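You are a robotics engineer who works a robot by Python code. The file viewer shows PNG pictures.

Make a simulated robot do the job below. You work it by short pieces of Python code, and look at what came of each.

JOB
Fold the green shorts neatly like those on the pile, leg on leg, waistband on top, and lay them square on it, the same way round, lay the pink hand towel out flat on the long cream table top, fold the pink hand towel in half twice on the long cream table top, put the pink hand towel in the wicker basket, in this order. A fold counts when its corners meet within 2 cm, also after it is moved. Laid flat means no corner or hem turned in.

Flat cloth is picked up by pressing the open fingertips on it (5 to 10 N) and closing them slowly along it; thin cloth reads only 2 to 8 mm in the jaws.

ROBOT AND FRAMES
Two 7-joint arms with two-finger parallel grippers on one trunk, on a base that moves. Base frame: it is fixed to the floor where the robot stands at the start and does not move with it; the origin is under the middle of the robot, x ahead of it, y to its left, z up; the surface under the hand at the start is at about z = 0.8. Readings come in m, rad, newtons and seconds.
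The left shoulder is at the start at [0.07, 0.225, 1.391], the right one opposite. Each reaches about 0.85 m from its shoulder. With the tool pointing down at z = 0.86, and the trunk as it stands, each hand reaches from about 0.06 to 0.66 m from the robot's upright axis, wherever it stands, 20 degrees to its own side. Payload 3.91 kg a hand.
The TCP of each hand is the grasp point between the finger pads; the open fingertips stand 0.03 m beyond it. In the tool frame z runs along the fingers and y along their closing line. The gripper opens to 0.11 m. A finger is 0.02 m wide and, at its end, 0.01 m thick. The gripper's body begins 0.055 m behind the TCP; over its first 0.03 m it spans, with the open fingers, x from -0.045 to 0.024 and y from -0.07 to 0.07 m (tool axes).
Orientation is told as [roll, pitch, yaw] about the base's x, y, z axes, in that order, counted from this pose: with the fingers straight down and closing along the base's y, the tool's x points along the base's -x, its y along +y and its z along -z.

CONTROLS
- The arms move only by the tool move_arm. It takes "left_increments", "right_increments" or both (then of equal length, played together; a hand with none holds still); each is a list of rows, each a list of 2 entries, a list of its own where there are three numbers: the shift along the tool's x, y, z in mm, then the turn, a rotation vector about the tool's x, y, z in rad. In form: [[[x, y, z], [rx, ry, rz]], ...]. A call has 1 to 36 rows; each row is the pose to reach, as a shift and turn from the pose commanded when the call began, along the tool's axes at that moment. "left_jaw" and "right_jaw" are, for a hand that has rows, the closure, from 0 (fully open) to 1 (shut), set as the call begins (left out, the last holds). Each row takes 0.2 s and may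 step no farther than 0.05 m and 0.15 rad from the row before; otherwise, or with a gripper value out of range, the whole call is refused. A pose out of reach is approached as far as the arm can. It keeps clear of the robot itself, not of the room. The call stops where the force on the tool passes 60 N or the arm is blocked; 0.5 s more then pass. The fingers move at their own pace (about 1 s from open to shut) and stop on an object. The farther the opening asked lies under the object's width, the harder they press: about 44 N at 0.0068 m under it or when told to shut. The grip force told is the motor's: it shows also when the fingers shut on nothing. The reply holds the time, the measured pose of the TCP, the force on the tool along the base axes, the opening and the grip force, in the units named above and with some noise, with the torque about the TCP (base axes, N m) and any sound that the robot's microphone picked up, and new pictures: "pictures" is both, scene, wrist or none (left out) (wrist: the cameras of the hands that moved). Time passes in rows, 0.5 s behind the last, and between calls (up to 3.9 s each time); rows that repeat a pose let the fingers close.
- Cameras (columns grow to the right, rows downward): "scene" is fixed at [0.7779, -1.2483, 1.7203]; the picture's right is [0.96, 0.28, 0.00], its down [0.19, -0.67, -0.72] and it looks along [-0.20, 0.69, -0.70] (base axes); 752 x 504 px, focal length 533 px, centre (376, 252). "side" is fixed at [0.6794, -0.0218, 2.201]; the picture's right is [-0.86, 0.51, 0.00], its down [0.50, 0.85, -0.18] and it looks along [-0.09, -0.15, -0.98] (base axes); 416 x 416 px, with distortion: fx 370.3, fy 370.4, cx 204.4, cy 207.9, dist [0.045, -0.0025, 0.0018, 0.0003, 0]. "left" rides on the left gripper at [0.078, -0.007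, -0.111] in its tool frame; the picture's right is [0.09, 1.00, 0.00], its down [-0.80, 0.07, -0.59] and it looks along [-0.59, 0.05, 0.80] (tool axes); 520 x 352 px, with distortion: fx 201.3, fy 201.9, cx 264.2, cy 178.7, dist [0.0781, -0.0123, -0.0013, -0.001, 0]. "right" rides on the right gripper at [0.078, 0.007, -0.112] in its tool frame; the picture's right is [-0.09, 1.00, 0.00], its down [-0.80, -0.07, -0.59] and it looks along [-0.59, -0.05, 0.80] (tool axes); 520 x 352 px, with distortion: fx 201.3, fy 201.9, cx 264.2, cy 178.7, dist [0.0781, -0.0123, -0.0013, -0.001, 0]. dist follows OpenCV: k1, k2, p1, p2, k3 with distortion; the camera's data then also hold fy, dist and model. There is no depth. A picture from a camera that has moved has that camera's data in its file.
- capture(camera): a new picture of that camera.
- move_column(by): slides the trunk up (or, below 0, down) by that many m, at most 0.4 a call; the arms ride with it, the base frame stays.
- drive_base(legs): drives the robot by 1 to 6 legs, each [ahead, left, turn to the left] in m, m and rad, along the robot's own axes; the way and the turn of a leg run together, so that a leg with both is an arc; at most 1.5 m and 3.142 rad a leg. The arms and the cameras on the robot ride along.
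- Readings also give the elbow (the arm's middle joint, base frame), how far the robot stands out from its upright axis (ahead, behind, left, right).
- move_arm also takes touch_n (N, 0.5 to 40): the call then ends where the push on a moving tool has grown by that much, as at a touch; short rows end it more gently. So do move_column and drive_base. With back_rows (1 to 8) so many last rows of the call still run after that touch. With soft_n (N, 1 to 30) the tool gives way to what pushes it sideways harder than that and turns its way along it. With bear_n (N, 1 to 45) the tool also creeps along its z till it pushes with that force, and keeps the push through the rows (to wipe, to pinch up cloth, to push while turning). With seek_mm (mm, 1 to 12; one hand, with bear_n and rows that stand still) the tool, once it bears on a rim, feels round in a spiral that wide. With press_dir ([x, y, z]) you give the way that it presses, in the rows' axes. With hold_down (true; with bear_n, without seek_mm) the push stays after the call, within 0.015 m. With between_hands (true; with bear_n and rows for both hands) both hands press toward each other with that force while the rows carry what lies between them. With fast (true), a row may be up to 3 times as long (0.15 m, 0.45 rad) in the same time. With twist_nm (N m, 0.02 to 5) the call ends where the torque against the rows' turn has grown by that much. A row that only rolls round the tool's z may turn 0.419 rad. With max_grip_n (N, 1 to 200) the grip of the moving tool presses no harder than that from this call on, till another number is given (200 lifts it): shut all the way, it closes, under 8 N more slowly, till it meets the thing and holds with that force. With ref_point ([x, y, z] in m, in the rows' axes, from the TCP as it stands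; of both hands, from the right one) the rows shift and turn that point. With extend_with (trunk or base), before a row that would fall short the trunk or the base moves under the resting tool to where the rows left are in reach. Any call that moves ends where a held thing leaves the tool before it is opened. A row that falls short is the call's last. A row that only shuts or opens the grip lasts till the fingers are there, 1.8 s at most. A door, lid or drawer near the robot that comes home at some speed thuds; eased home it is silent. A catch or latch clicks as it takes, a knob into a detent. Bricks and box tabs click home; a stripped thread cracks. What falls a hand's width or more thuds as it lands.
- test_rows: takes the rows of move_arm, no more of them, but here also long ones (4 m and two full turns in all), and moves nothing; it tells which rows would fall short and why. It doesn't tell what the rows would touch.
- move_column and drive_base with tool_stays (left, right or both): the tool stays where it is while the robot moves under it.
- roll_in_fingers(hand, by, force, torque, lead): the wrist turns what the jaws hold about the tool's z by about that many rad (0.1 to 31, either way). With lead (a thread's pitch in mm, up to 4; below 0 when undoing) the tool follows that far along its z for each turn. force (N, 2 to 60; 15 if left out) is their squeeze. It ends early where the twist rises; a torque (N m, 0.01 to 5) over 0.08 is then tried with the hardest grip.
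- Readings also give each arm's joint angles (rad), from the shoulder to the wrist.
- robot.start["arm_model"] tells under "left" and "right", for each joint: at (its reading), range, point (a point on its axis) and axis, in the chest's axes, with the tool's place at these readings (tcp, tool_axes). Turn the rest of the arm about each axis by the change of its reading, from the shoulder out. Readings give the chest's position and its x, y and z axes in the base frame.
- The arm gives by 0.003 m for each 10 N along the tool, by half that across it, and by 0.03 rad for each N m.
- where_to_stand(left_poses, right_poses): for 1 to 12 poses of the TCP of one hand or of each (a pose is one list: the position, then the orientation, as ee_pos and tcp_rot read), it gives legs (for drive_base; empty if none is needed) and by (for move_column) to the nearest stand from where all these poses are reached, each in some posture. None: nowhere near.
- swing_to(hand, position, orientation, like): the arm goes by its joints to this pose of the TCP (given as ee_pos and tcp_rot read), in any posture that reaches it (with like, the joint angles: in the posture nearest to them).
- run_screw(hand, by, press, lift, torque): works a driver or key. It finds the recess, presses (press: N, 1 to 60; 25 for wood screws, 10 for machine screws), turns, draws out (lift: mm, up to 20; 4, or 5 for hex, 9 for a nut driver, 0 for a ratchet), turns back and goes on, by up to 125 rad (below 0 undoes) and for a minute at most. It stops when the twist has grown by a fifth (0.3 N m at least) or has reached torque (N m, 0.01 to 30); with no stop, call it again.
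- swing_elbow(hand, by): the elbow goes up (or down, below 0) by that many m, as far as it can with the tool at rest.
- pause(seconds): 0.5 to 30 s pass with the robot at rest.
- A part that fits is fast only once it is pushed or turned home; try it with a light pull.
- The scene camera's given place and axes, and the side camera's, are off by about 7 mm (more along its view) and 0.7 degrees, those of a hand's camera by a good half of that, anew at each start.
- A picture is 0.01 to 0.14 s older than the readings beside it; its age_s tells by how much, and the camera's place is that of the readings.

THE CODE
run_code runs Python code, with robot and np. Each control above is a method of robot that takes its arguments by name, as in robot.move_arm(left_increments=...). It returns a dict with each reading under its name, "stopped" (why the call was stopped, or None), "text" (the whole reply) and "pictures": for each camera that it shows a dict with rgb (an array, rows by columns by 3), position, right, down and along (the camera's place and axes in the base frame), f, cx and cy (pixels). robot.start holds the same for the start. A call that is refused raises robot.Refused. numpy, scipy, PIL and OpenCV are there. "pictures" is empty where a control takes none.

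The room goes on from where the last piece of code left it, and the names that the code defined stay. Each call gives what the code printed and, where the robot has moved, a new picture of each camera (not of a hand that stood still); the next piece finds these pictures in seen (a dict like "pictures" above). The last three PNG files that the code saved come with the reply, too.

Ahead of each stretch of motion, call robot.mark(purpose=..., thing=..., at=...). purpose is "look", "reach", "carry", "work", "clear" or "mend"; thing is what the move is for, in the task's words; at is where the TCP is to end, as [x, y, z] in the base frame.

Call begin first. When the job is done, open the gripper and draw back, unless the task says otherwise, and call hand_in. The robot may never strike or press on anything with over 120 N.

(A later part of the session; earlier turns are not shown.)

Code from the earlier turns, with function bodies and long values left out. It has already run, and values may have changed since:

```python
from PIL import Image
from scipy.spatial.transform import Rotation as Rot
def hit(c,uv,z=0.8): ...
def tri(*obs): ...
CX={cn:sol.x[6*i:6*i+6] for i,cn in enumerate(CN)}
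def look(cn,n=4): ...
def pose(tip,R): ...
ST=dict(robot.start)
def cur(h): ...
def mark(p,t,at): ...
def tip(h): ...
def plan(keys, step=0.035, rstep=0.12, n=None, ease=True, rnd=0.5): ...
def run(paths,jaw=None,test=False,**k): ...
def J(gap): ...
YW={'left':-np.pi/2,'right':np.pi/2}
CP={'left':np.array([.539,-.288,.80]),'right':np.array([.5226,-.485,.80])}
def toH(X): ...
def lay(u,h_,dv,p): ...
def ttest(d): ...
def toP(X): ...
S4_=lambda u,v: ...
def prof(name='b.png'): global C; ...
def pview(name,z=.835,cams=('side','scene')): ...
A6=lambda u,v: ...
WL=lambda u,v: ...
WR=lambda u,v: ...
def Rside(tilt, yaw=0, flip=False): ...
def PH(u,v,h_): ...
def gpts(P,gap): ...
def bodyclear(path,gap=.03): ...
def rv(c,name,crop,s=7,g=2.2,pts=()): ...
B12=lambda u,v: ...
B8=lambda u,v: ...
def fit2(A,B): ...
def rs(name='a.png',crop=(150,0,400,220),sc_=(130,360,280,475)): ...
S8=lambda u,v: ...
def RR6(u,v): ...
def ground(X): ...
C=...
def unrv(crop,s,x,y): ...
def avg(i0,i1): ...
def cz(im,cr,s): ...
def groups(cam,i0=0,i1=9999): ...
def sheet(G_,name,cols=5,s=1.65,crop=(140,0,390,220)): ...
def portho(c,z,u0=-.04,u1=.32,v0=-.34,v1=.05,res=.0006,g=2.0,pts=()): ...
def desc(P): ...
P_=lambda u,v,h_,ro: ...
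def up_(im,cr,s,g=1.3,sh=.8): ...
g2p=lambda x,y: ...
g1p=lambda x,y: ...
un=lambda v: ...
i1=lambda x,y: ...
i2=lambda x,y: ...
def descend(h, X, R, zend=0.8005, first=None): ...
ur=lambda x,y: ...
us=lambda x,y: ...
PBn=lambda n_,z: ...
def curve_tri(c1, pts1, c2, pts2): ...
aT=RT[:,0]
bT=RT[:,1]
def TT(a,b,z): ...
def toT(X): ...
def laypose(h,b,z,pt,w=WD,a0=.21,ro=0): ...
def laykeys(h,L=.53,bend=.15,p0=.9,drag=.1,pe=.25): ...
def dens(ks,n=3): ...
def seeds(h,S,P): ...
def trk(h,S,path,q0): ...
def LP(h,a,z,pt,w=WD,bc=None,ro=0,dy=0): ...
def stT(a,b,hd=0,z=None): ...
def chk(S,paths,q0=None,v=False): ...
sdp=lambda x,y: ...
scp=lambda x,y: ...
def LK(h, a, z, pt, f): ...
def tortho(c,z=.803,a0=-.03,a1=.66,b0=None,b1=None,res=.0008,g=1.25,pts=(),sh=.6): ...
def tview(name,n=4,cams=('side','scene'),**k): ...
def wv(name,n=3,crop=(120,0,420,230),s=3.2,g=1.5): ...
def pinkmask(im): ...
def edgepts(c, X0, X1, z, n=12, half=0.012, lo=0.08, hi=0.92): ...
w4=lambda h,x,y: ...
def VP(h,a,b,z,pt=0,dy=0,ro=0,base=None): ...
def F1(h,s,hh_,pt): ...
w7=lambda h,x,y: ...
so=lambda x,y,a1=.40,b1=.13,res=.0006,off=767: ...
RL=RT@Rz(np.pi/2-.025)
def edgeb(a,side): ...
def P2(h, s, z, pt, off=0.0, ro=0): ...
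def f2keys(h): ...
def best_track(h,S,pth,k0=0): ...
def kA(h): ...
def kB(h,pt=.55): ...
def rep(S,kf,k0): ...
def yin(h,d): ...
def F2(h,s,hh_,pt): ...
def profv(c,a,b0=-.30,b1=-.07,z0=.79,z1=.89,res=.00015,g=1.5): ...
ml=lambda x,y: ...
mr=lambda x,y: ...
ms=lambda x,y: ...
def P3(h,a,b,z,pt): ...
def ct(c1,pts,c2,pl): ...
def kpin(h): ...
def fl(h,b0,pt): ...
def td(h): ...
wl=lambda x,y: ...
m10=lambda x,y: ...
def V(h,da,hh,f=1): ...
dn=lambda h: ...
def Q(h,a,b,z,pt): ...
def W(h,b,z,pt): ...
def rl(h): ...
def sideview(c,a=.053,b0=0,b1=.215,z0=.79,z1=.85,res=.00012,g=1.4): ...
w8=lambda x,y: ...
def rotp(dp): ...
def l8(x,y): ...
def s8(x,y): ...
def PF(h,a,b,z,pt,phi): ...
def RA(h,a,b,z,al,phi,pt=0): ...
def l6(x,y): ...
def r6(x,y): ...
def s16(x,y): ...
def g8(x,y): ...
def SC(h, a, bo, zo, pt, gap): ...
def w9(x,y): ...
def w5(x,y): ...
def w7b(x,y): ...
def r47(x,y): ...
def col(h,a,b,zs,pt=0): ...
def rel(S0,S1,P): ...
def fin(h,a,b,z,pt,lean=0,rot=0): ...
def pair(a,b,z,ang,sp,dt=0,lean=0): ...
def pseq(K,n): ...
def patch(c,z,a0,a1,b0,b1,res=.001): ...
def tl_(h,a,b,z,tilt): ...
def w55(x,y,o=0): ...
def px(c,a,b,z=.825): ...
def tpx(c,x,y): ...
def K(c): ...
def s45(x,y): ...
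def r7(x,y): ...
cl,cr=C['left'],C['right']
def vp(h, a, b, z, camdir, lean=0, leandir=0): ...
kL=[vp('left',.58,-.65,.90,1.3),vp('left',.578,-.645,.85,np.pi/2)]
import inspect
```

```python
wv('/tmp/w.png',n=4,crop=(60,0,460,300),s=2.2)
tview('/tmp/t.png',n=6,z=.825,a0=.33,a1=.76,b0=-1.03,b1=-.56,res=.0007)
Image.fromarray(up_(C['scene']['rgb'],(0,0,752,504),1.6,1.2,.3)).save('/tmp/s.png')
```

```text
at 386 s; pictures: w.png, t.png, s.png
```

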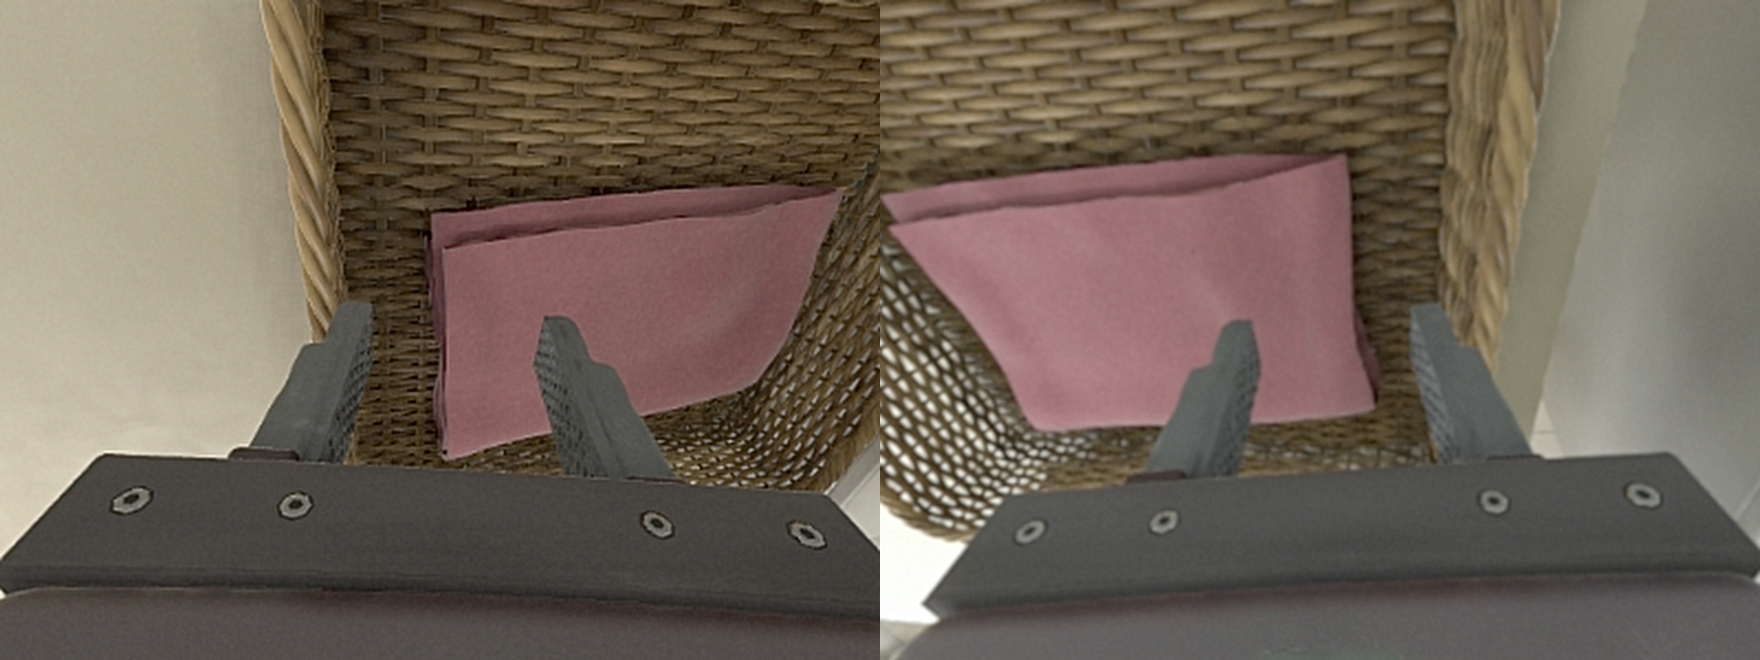

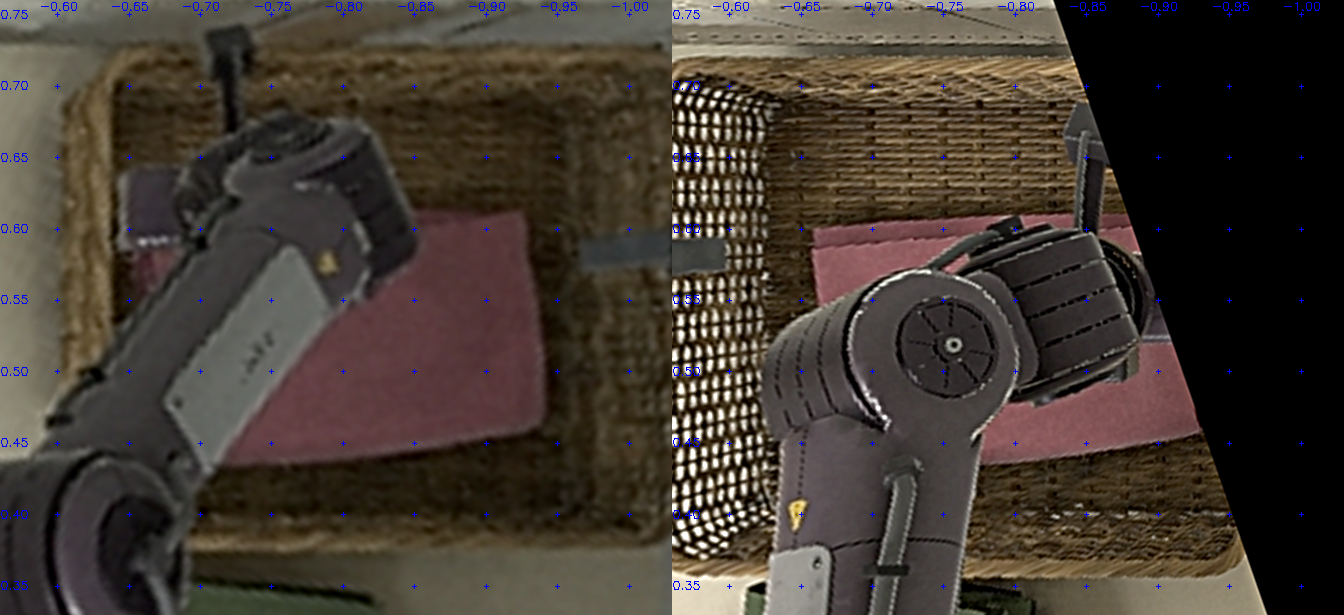

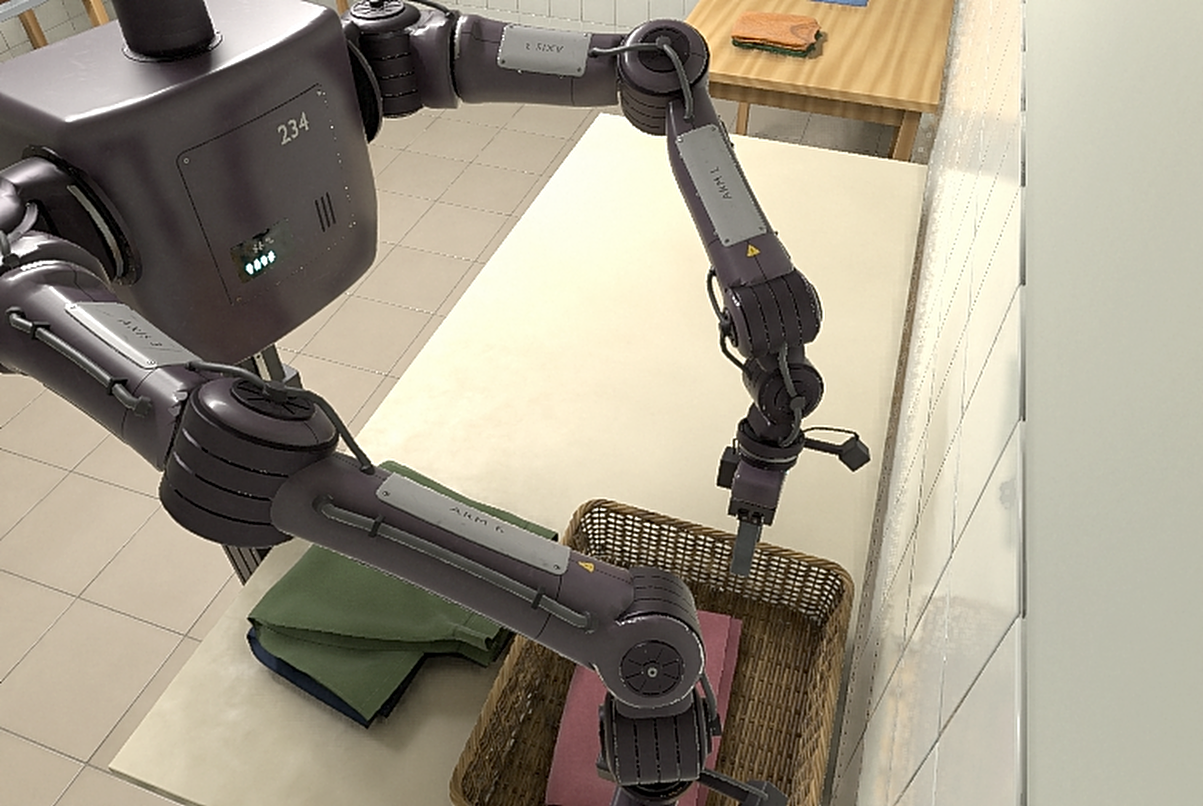

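```python
P=plan({'left':[vp('left',.58,-.65,.90,1.3),vp('left',.578,-.647,.855,np.pi/2)],
        'right':[vp('right',.565,-.9375,.915,-1.04),vp('right',.56,-.942,.865,-1.3)]},step=.03,rstep=.145)
if run(P,test=True):
    mark('look','corners of the pink hand towel in the wicker basket',P['left'][-1][0])
    r=run(P)
    print(r['stopped'],toT(tip('left')),toT(tip('right')))
    print(r['text'][:900])
    wv('/tmp/w.png',n=5,crop=(110,20,420,240),s=3)
```

```text
TEST 14 every row is in reach
t 389.6 stopped: None base [0.173, -0.6288, -0.291] chest z 1.3349
  left [0.7751, -0.6798, 0.885] [-0.002, 0.003, -1.625] F [0.6, -0.5, 1.3] gap 0.0556 0.0 q [1.337, 0.171, -1.852, 0.777, -1.18, 0.054, 0.887]
  right [0.74, -0.9717, 0.8949] [0.003, -0.002, 1.785] F [2.8, -0.1, -2.2] gap 0.0533 0.0 q [1.33, -0.058, -2.243, 0.26, -1.108, 0.538, 0.028]
  >> ["left joints allow a turn about the tool's z of: [4.363, -2.443]", "right joints allow a turn about the tool's z of: [2.967, -3.316]"]
None [ 0.5788 -0.6478  0.855 ] [ 0.5603 -0.9413  0.8649]
clock: 389.6
left_ee_pos: [0.7751, -0.6798, 0.885]
left_tcp_rot: [-0.002, 0.003, -1.625]
left_force: [0.6, -0.5, 1.3]
left_wrist_torque: [0.04, 0.21, 0.23]
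left_finger_gap: 0.0556
left_finger_force: 0.0
left_joint angles: [1.337, 0.171, -1.852, 0.777, -1.18, 0.054, 0.887]
left_elbow: [0.589, -0.484, 1.26]
right_ee_pos: [0.74, -0.9717, 0.8949]
right_tcp_rot: [0.003, -0.002, 1.785]
right_force: [2.8, -0.1, -2.2]
right_wrist_torque: [0.0, 0.54, -0.2]
right_finger_gap: 0.0533
right_finger_force: 0.0
right_joint angles: [1.33, -0.058, -2.243, 0.26, -1.108, 0.538, 0.028]
right_elbow: [0.458, -0.914, 1.252]
left joints allow a turn about the tool's z of: [4.363, -2.443]
right joints allow a turn about the tool's z of: [2.967, -3.316]
trunk travel left (down, up): [-0.829, 0.111]
robot x, y, heading: [0.173, -0.6288, -0.291]
stands out: [0.7, 0.26, 0.33, 0.29]
chest position: [0.1783, -0.6296, 1
at 390 s; pictures: scene, right, left, side, w.png
```

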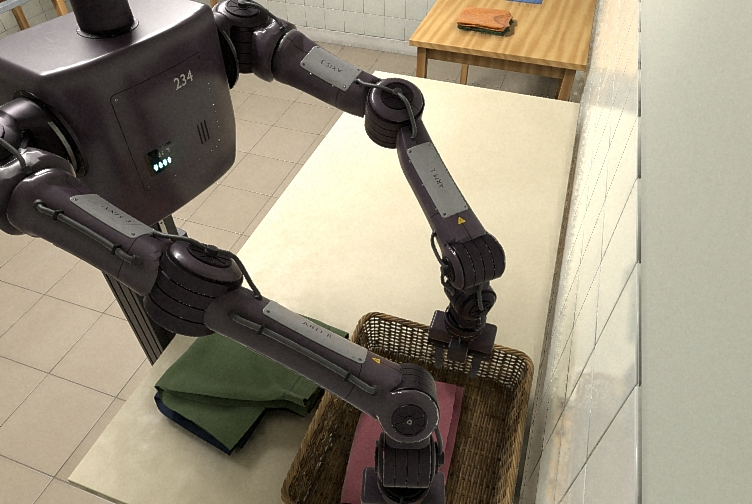

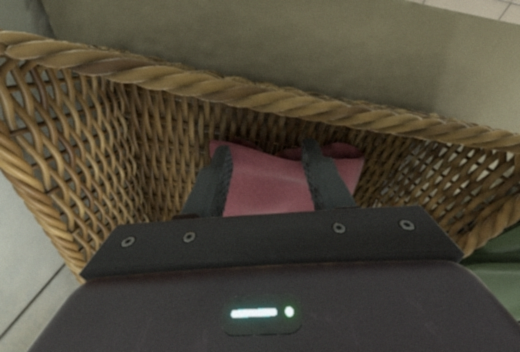

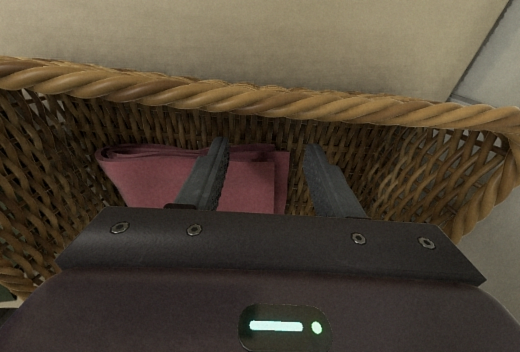

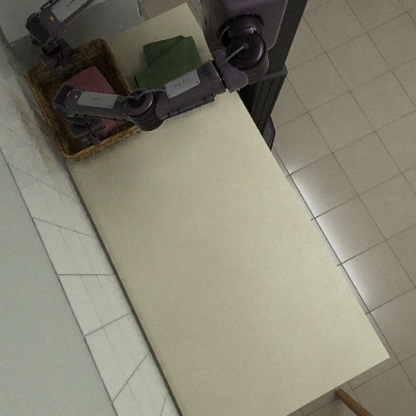

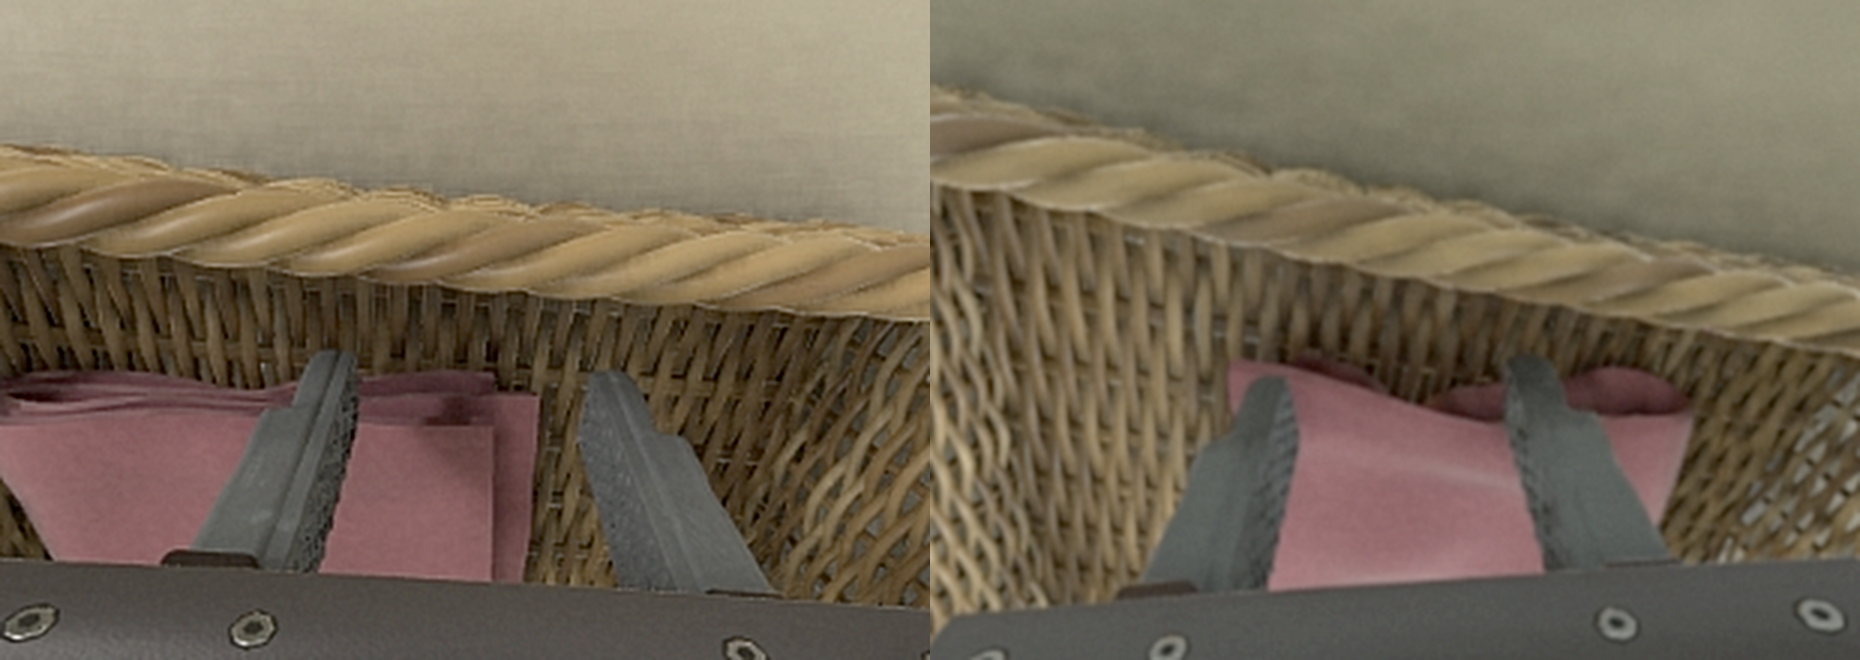

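```python
Cl2=look('left',12);Cr2=look('right',12)
Image.fromarray(up_(Cl2['rgb'],(215,120,315,185),14,2.0,.6)).save('/tmp/a.png')
Image.fromarray(up_(Cr2['rgb'],(195,120,375,200),9,2.0,.6)).save('/tmp/b.png')
Image.fromarray(up_(Cl2['rgb'],(85,120,305,200),7,2.0,.6)).save('/tmp/c.png')
print(toT(Cl2['position']),toT(Cr2['position']))
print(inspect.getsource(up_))
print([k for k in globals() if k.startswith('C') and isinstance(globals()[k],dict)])
```

```text
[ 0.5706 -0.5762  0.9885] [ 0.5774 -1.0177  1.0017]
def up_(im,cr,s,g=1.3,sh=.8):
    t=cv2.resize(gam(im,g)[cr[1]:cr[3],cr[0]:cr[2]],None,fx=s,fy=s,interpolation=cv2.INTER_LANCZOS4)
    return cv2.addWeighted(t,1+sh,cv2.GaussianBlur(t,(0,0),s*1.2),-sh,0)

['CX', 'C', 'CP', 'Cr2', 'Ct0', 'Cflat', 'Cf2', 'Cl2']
at 390 s; pictures: a.png, b.png, c.png
```

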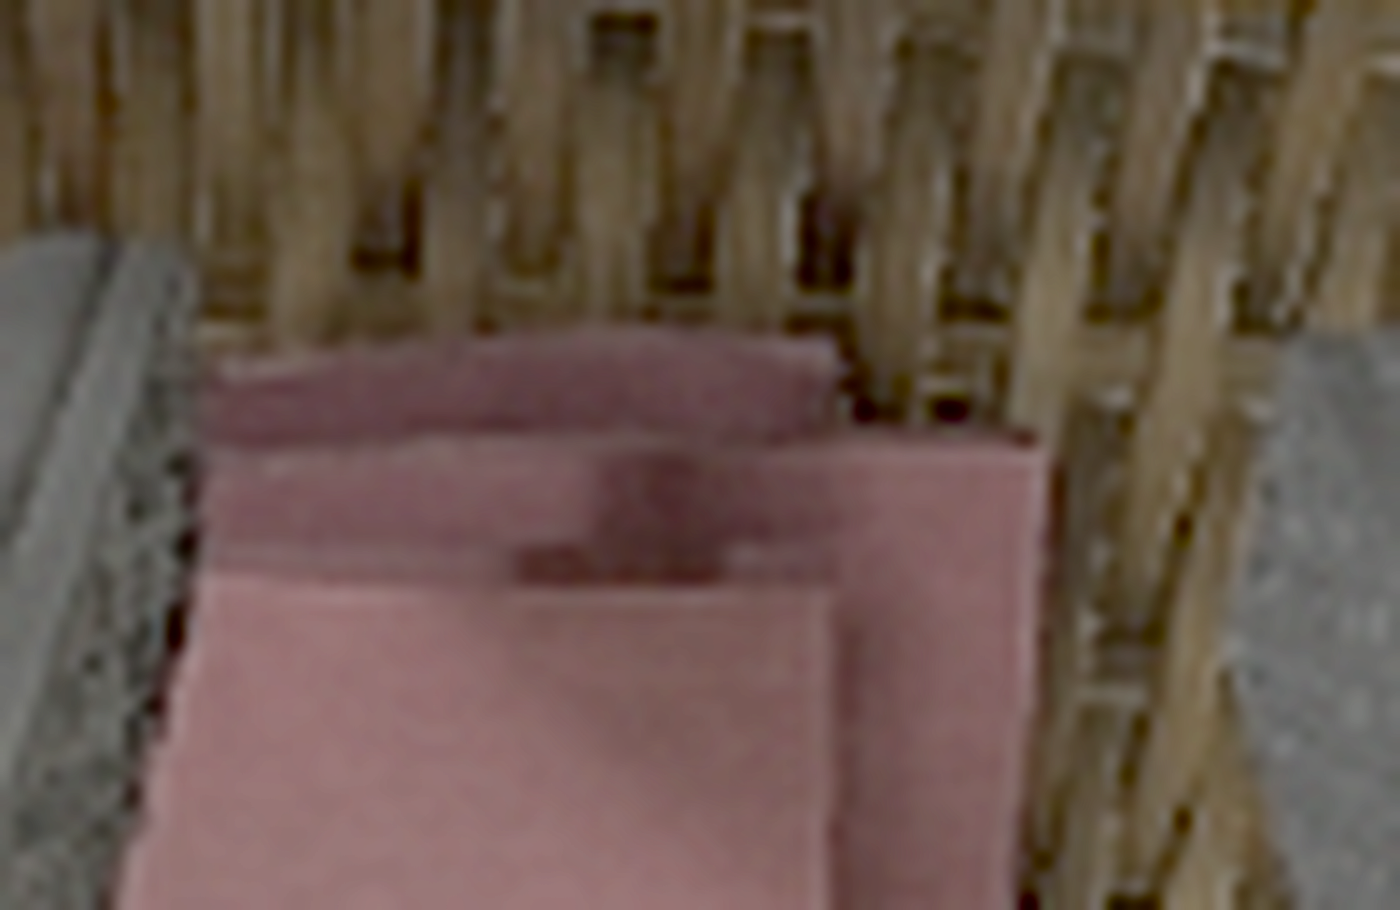

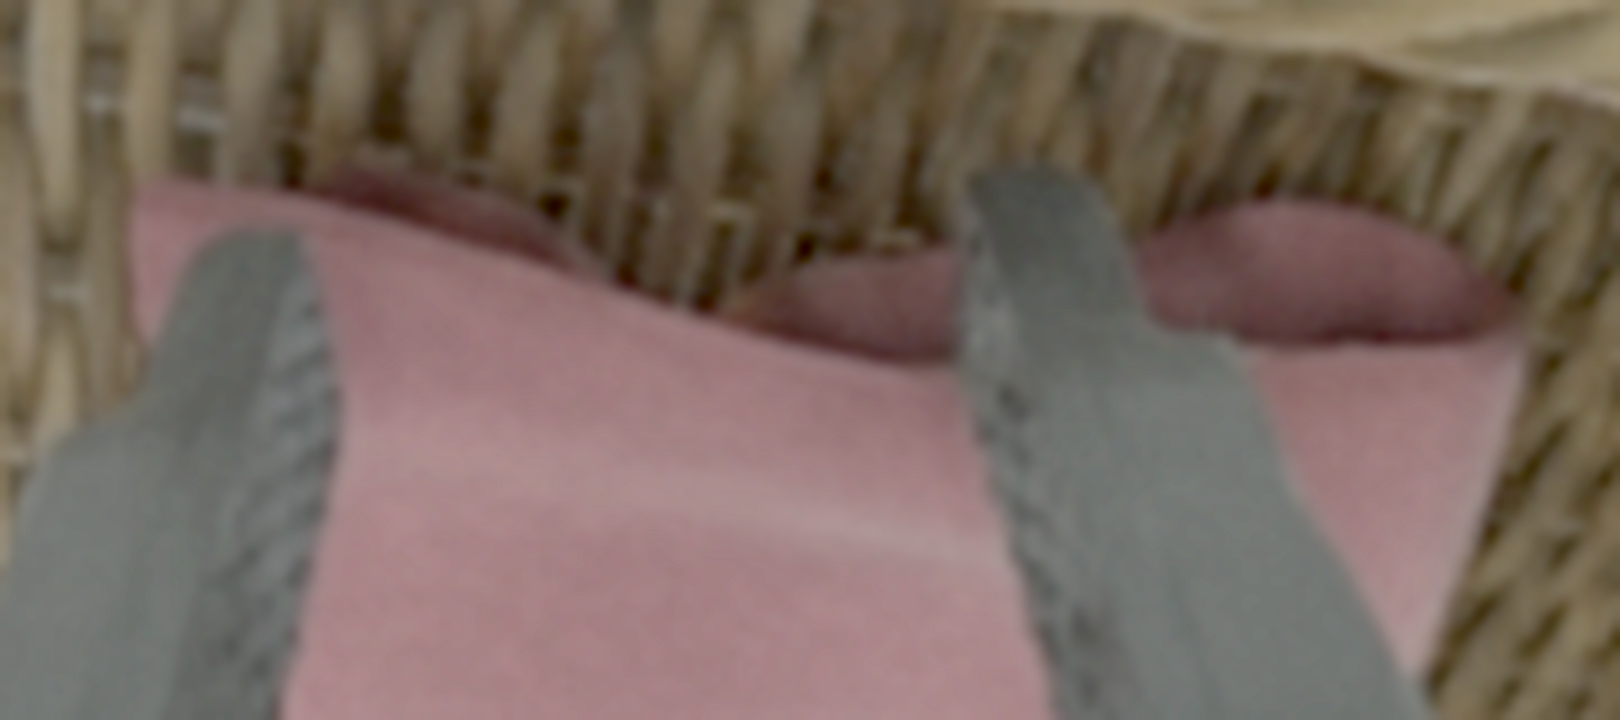

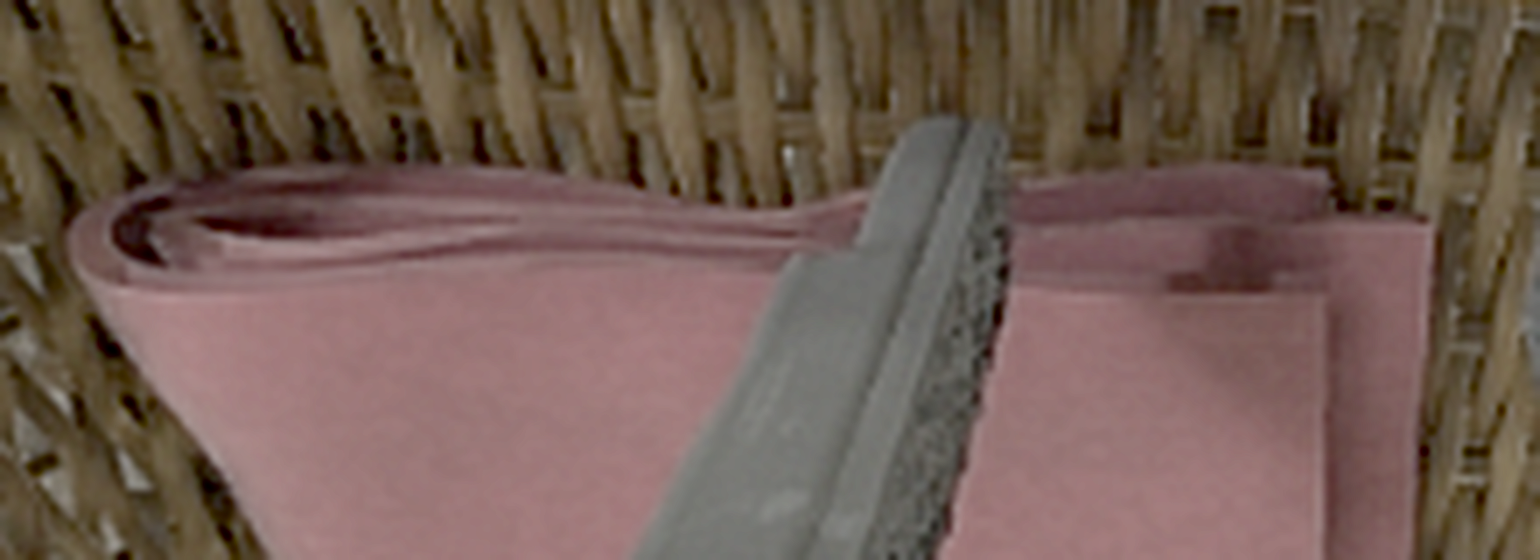

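```python
def pa(x,y): return np.array([215+x/14-.5,120+y/14-.5])
def pb(x,y): return np.array([195+x/9-.5,120+y/9-.5])
for n_,uv in dict(C=pa(835,342),B=pa(1048,448),A=pa(835,545),D=pa(833,586)).items():
    print(n_,[np.round(toT(hit(Cl2,uv,z)),4) for z in (.812,.82,.83)])
for n_,uv in dict(top=pb(135,182),l0=pb(308,187),l1=pb(345,160),l2=pb(390,153),l3=pb(480,185),l4=pb(610,280),l5=pb(720,305),l6=pb(850,255),l7=pb(1300,200),cre=pb(1525,325),t1=pb(450,235),t2=pb(900,365)).items():
    print(n_,[np.round(toT(hit(Cr2,uv,z)),4) for z in (.812,.82,.83)])
Image.fromarray(up_(Cr2['rgb'],(200,125,280,170),18,2.4,.5)).save('/tmp/a.png')
Image.fromarray(np.hstack([tortho(Cr2,z=.815,a0=.42,a1=.66,b0=-.98,b1=-.86,res=.0003,g=1.8),tortho(Cl2,z=.815,a0=.42,a1=.66,b0=-.73,b1=-.61,res=.0003,g=1.8)])).save('/tmp/b.png')
print(CP.keys(),CX.keys())
```

```text
C [array([ 0.5877, -0.6625,  0.812 ]), array([ 0.5869, -0.6586,  0.82  ]), array([ 0.5859, -0.6537,  0.83  ])]
B [array([ 0.6035, -0.6694,  0.812 ]), array([ 0.602 , -0.6652,  0.82  ]), array([ 0.6002, -0.6599,  0.83  ])]
A [array([ 0.5895, -0.6784,  0.812 ]), array([ 0.5886, -0.6738,  0.82  ]), array([ 0.5876, -0.668 ,  0.83  ])]
D [array([ 0.5897, -0.6818,  0.812 ]), array([ 0.5889, -0.677 ,  0.82  ]), array([ 0.5878, -0.6711,  0.83  ])]
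top [array([ 0.6141, -0.9178,  0.812 ]), array([ 0.6125, -0.922 ,  0.82  ]), array([ 0.6106, -0.9273,  0.83  ])]
l0 [array([ 0.595 , -0.9209,  0.812 ]), array([ 0.5942, -0.925 ,  0.82  ]), array([ 0.5933, -0.9301,  0.83  ])]
l1 [array([ 0.5912, -0.9249,  0.812 ]), array([ 0.5906, -0.9289,  0.82  ]), array([ 0.5899, -0.9337,  0.83  ])]
l2 [array([ 0.5863, -0.9267,  0.812 ]), array([ 0.5859, -0.9306,  0.82  ]), array([ 0.5855, -0.9353,  0.83  ])]
l3 [array([ 0.5759, -0.9247,  0.812 ]), array([ 0.5759, -0.9286,  0.82  ]), array([ 0.576 , -0.9335,  0.83  ])]
l4 [array([ 0.5592, -0.9155,  0.812 ]), array([ 0.56  , -0.9198,  0.82  ]), array([ 0.5609, -0.9252,  0.83  ])]
l5 [array([ 0.5457, -0.9146,  0.812 ]), array([ 0.547 , -0.9189,  0.82  ]), array([ 0.5487, -0.9244,  0.83  ])]
l6 [array([ 0.5322, -0.9237,  0.812 ]), array([ 0.5341, -0.9277,  0.82  ]), array([ 0.5365, -0.9327,  0.83  ])]
l7 [array([ 0.4837, -0.9394,  0.812 ]), array([ 0.4876, -0.9427,  0.82  ]), array([ 0.4926, -0.9468,  0.83  ])]
cre [array([ 0.4512, -0.9286,  0.812 ]), array([ 0.4565, -0.9323,  0.82  ]), array([ 0.4631, -0.937 ,  0.83  ])]
t1 [array([ 0.5785, -0.9179,  0.812 ]), array([ 0.5784, -0.9221,  0.82  ]), array([ 0.5784, -0.9273,  0.83  ])]
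t2 [array([ 0.5223, -0.9104,  0.812 ]), array([ 0.5247, -0.9149,  0.82  ]), array([ 0.5276, -0.9206,  0.83  ])]
dict_keys(['left', 'right']) dict_keys(['scene', 'side', 'left', 'right'])
at 390 s; pictures: a.png, b.png
```

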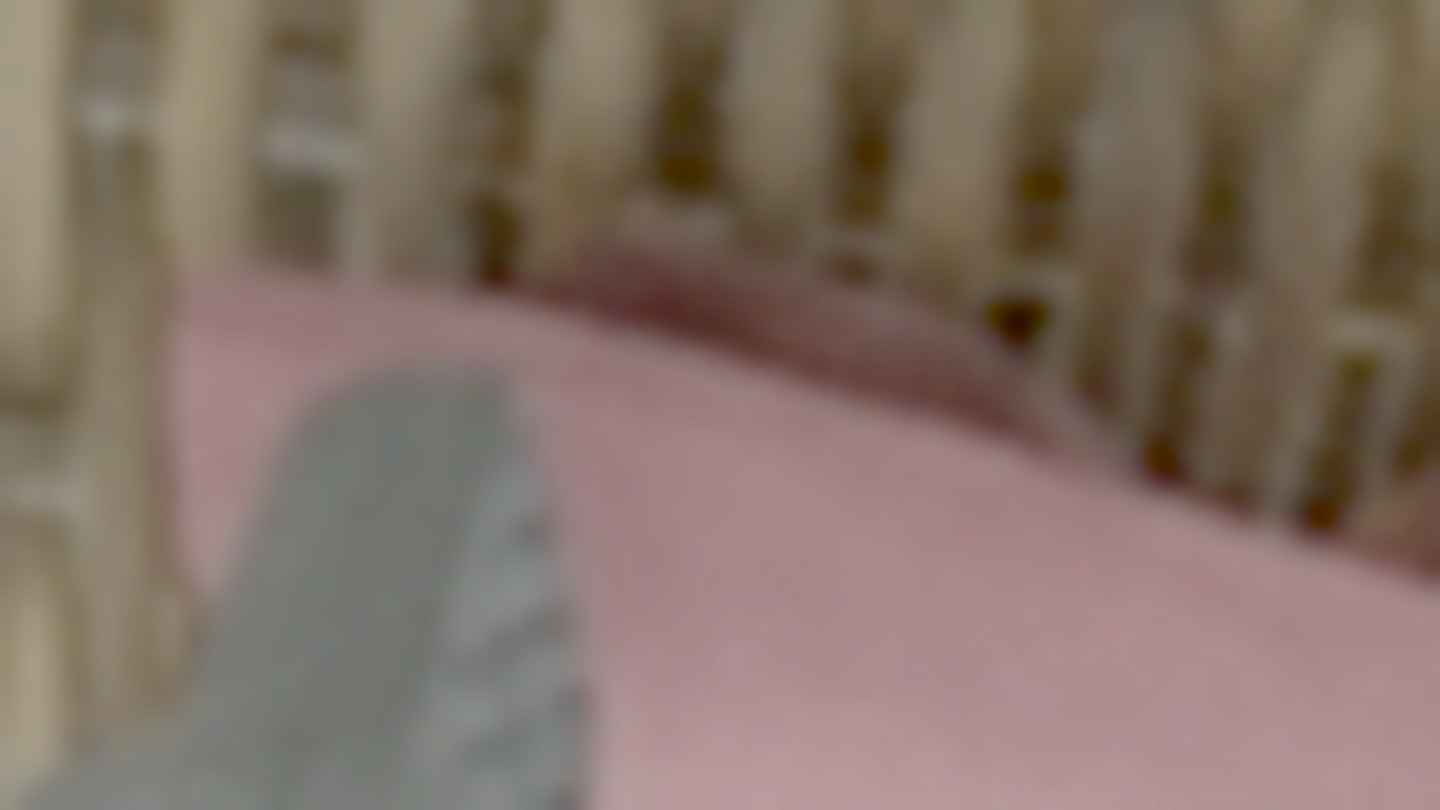

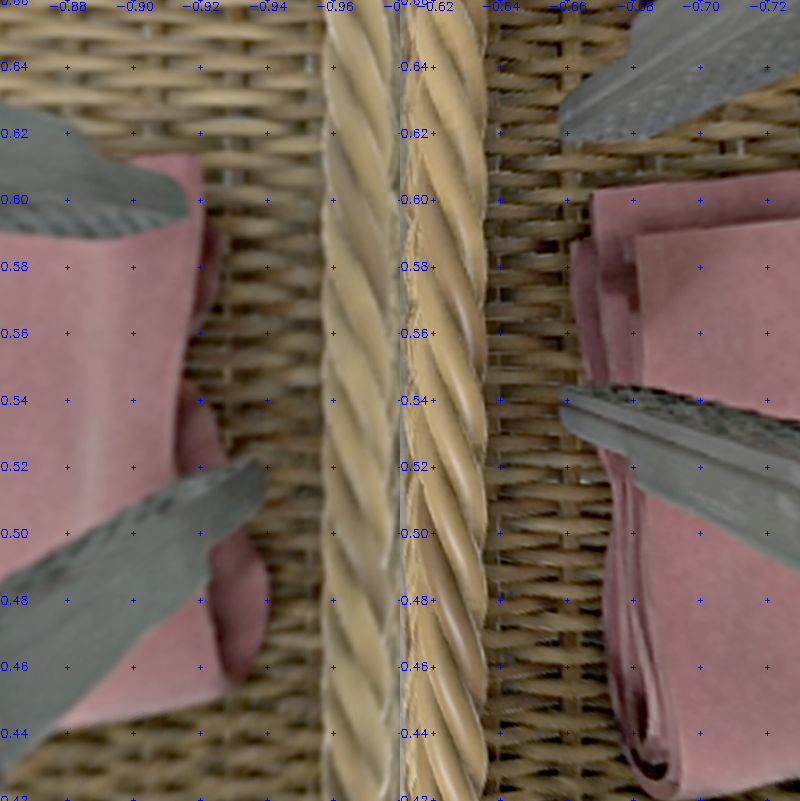

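```python
def movecam(c,now,then):
    Rr=then[1]@now[1].T;d=dict(c)
    d['position']=then[0]+Rr@(np.array(c['position'])-now[0])
    for k in('right','down','along'):d[k]=Rr@np.array(c[k])
    return d
print(YW,RL)
print('first row',toT(P['left'][0][0]),np.round(P['left'][0][1],3),np.round(P3('left',.59,-.645,.925,.3)[1],3))
print('first row',toT(P['right'][0][0]),np.round(P['right'][0][1],3),np.round(P3('right',.57,-.93,.925,.3)[1],3))
Cs=look('scene',10);Cd=look('side',10)
Image.fromarray(up_(Cs['rgb'],(400,365,490,425),12,1.6,.6)).save('/tmp/a.png')
Image.fromarray(np.hstack([tortho(c,z=.825,a0=.40,a1=.68,b0=-.98,b1=-.62,res=.0005,g=1.6) for c in(Cd,Cs)])).save('/tmp/b.png')
```

```text
{'left': -1.5707963267948966, 'right': 1.5707963267948966} [[ 0.0819 -0.9966  0.    ]
 [ 0.9966  0.0819  0.    ]
 [ 0.      0.      1.    ]]
first row [ 0.5887 -0.6354  0.9533] [[ 1.    -0.029 -0.003]
 [-0.028 -0.958 -0.285]
 [ 0.006  0.285 -0.958]] [[-0.997  0.078  0.024]
 [ 0.082  0.952  0.295]
 [-0.     0.296 -0.955]]
first row [ 0.5696 -0.9357  0.954 ] [[ 0.995 -0.096  0.012]
 [-0.097 -0.984  0.147]
 [-0.002 -0.147 -0.989]] [[ 0.997 -0.078  0.024]
 [-0.082 -0.952  0.295]
 [-0.    -0.296 -0.955]]
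at 390 s; pictures: a.png, b.png
```

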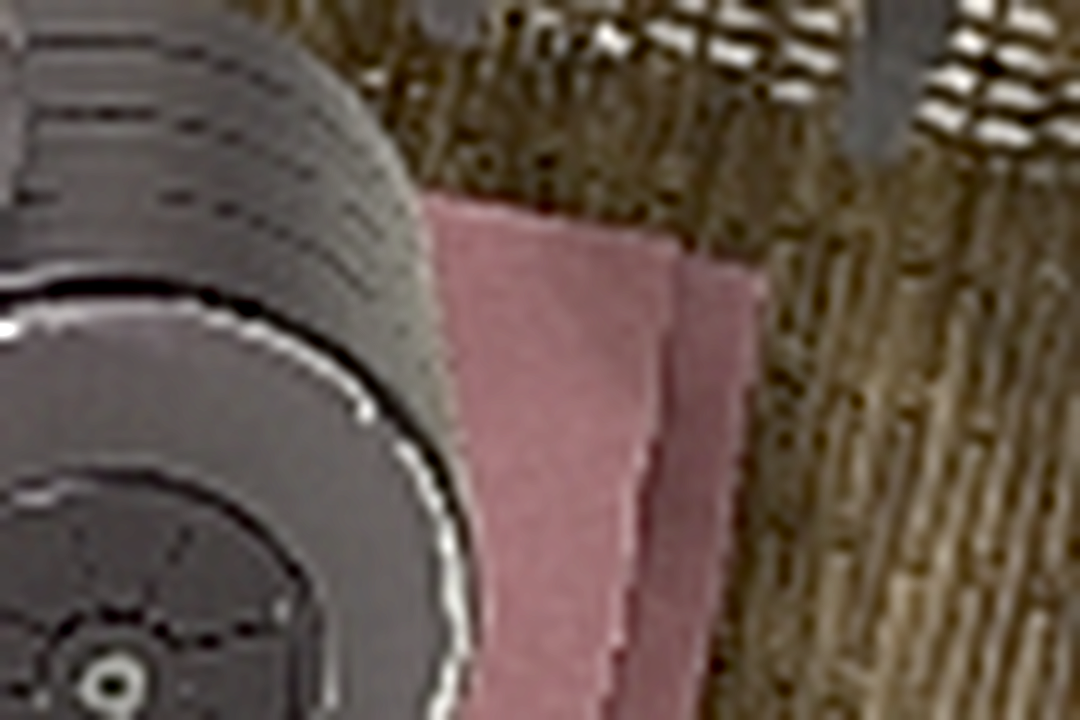

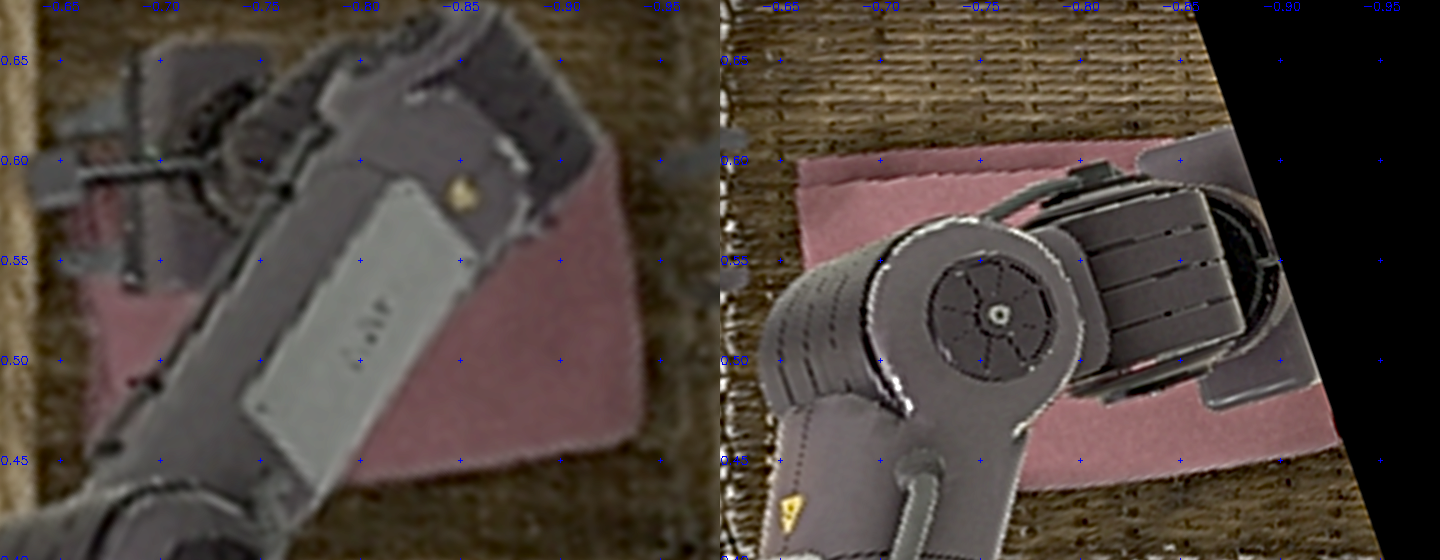

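```python
def ps(x,y): return np.array([400+x/12-.5,365+y/12-.5])
Cl1=movecam(Cl2,cur('left'),P3('right',.5893,-.6438,.9254,-.3))
Cr1=movecam(Cr2,cur('right'),P3('right',.5698,-.9311,.9246,.15))
def pw(x,y): return np.array([60+x/2.2-.5,y/2.2-.5])
for n_,obs in dict(D=[(Cl2,pa(833,586)),(Cs,ps(682,240))],B=[(Cl2,pa(1048,448)),(Cs,ps(768,272))],
   D2=[(Cl2,pa(833,586)),(Cl1,pw(443,249))],B2=[(Cl2,pa(1048,448)),(Cl1,pw(432,212))],C2=[(Cl2,pa(835,342)),(Cl1,pw(425,235))],
   top=[(Cr2,pb(135,182)),(Cr1,pw(1346-880,154))],top3=[(Cr2,pb(135,182)),(Cl1,pw(840,188))],cre=[(Cr2,pb(1525,325)),(Cr1,pw(1376-880,408))]).items():
    X,e=tri(*obs);print(n_,np.round(toT(X),4),e)
print(ttest({'right':[vp('right',.555,-.925,.875,-1.3),vp('right',.548,-.912,.872,-1.3),vp('right',.548,-.912,.845,-1.3),vp('right',.548,-.912,.818,-1.3)]}))
print(ttest({'left':[vp('left',.575,-.68,.852,np.pi/2),vp('left',.575,-.68,.818,np.pi/2)]}))
```

```text
D [ 0.5867 -0.6658  0.8388] [array([-0.1,  0. ]), array([ 0.1, -0. ])]
B [ 0.6004 -0.6606  0.8287] [array([-0.1,  0. ]), array([ 0., -0.])]
D2 [ 0.587  -0.6653  0.8389] [array([ 0.2, -0.4]), array([0.3, 0.2])]
B2 [ 0.601  -0.6624  0.8255] [array([-0.1,  0.2]), array([-0.1, -0.1])]
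C2 [ 0.5871 -0.6613  0.8156] [array([-0.3,  0.6]), array([-0.4, -0.3])]
top [ 0.6114 -0.9266  0.8278] [array([-0.4, -0.5]), array([-0.3,  0.5])]
top3 [ 0.6078 -0.9258  0.8283] [array([3.4, 1.2]), array([ 2. , -2.5])]
cre [ 0.4574 -0.9329  0.8213] [array([-0.1, -0. ]), array([-0.,  0.])]
every row is in reach
every row is in reach
at 390 s; pictures: scene, side
```

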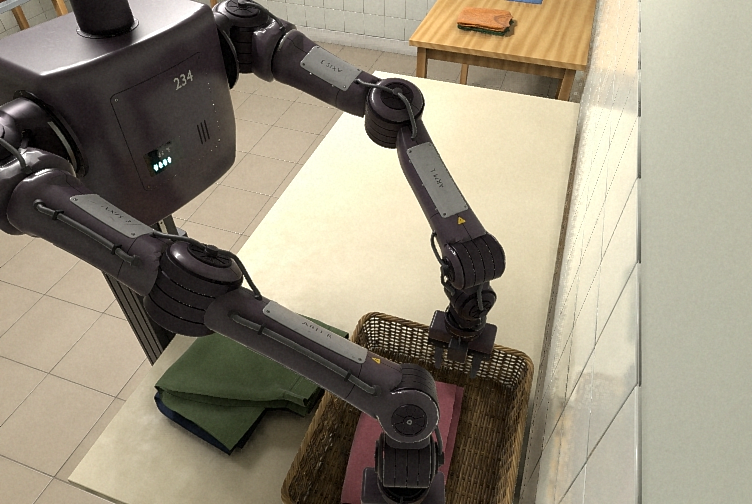

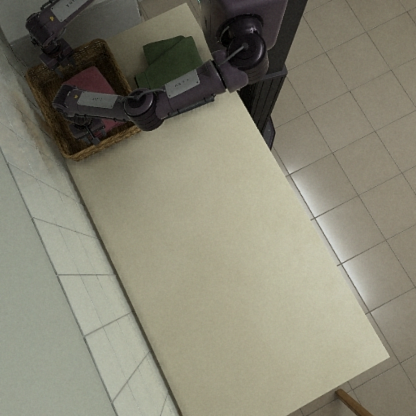

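```python
LA,LB=.556,-.680; RA,RB=.548,-.912
zs=[.853,.845,.838,.833,.829,.826,.824,.8225,.8225]
Pl=plan({'left':[vp('left',.568,-.662,.863,np.pi/2),vp('left',LA,LB,.86,np.pi/2)],
         'right':[vp('right',.555,-.928,.873,-1.3),vp('right',RA,RB,.868,-1.3)]},n=5)
Pl['left']+= [vp('left',LA,LB,z,np.pi/2) for z in zs]
Pl['right']+=[vp('right',RA,RB,z+(.004 if i==0 else .002 if i==1 else 0),-1.3) for i,z in enumerate(zs)]
if run(Pl,test=True):
    mark('work','pat the pink hand towel flat in the wicker basket',Pl['left'][-1][0])
    r=run(Pl,jaw={'left':J(.028),'right':J(.003)},touch_n=10)
    print(r['stopped'],toT(tip('left')),toT(tip('right')))
    wv('/tmp/w.png',n=6,crop=(150,100,380,230),s=4,g=1.9)
```

```text
TEST 14 every row is in reach
t 393.9 stopped: None base [0.173, -0.6288, -0.291] chest z 1.3336
  left [0.7504, -0.7107, 0.8539] [0.002, -0.004, -1.625] F [1.5, -0.5, 3.8] gap 0.0274 0.0 q [1.269, 0.082, -1.854, 0.712, -1.136, 0.024, 0.915]
  right [0.7289, -0.9416, 0.8541] [0.002, -0.003, 1.78] F [3.1, 0.5, 1.0] gap 0.0028 0.1 q [1.281, -0.065, -2.248, 0.337, -1.019, 0.478, 0.14]
  >> ["left joints allow a turn about the tool's z of: [4.363, -4.363]", "right joints allow a turn about the tool's z of: [2.967, -3.491]"]
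None [ 0.556  -0.6803  0.8239] [ 0.5476 -0.9118  0.8241]
at 394 s; pictures: scene, right, left, side, w.png
```

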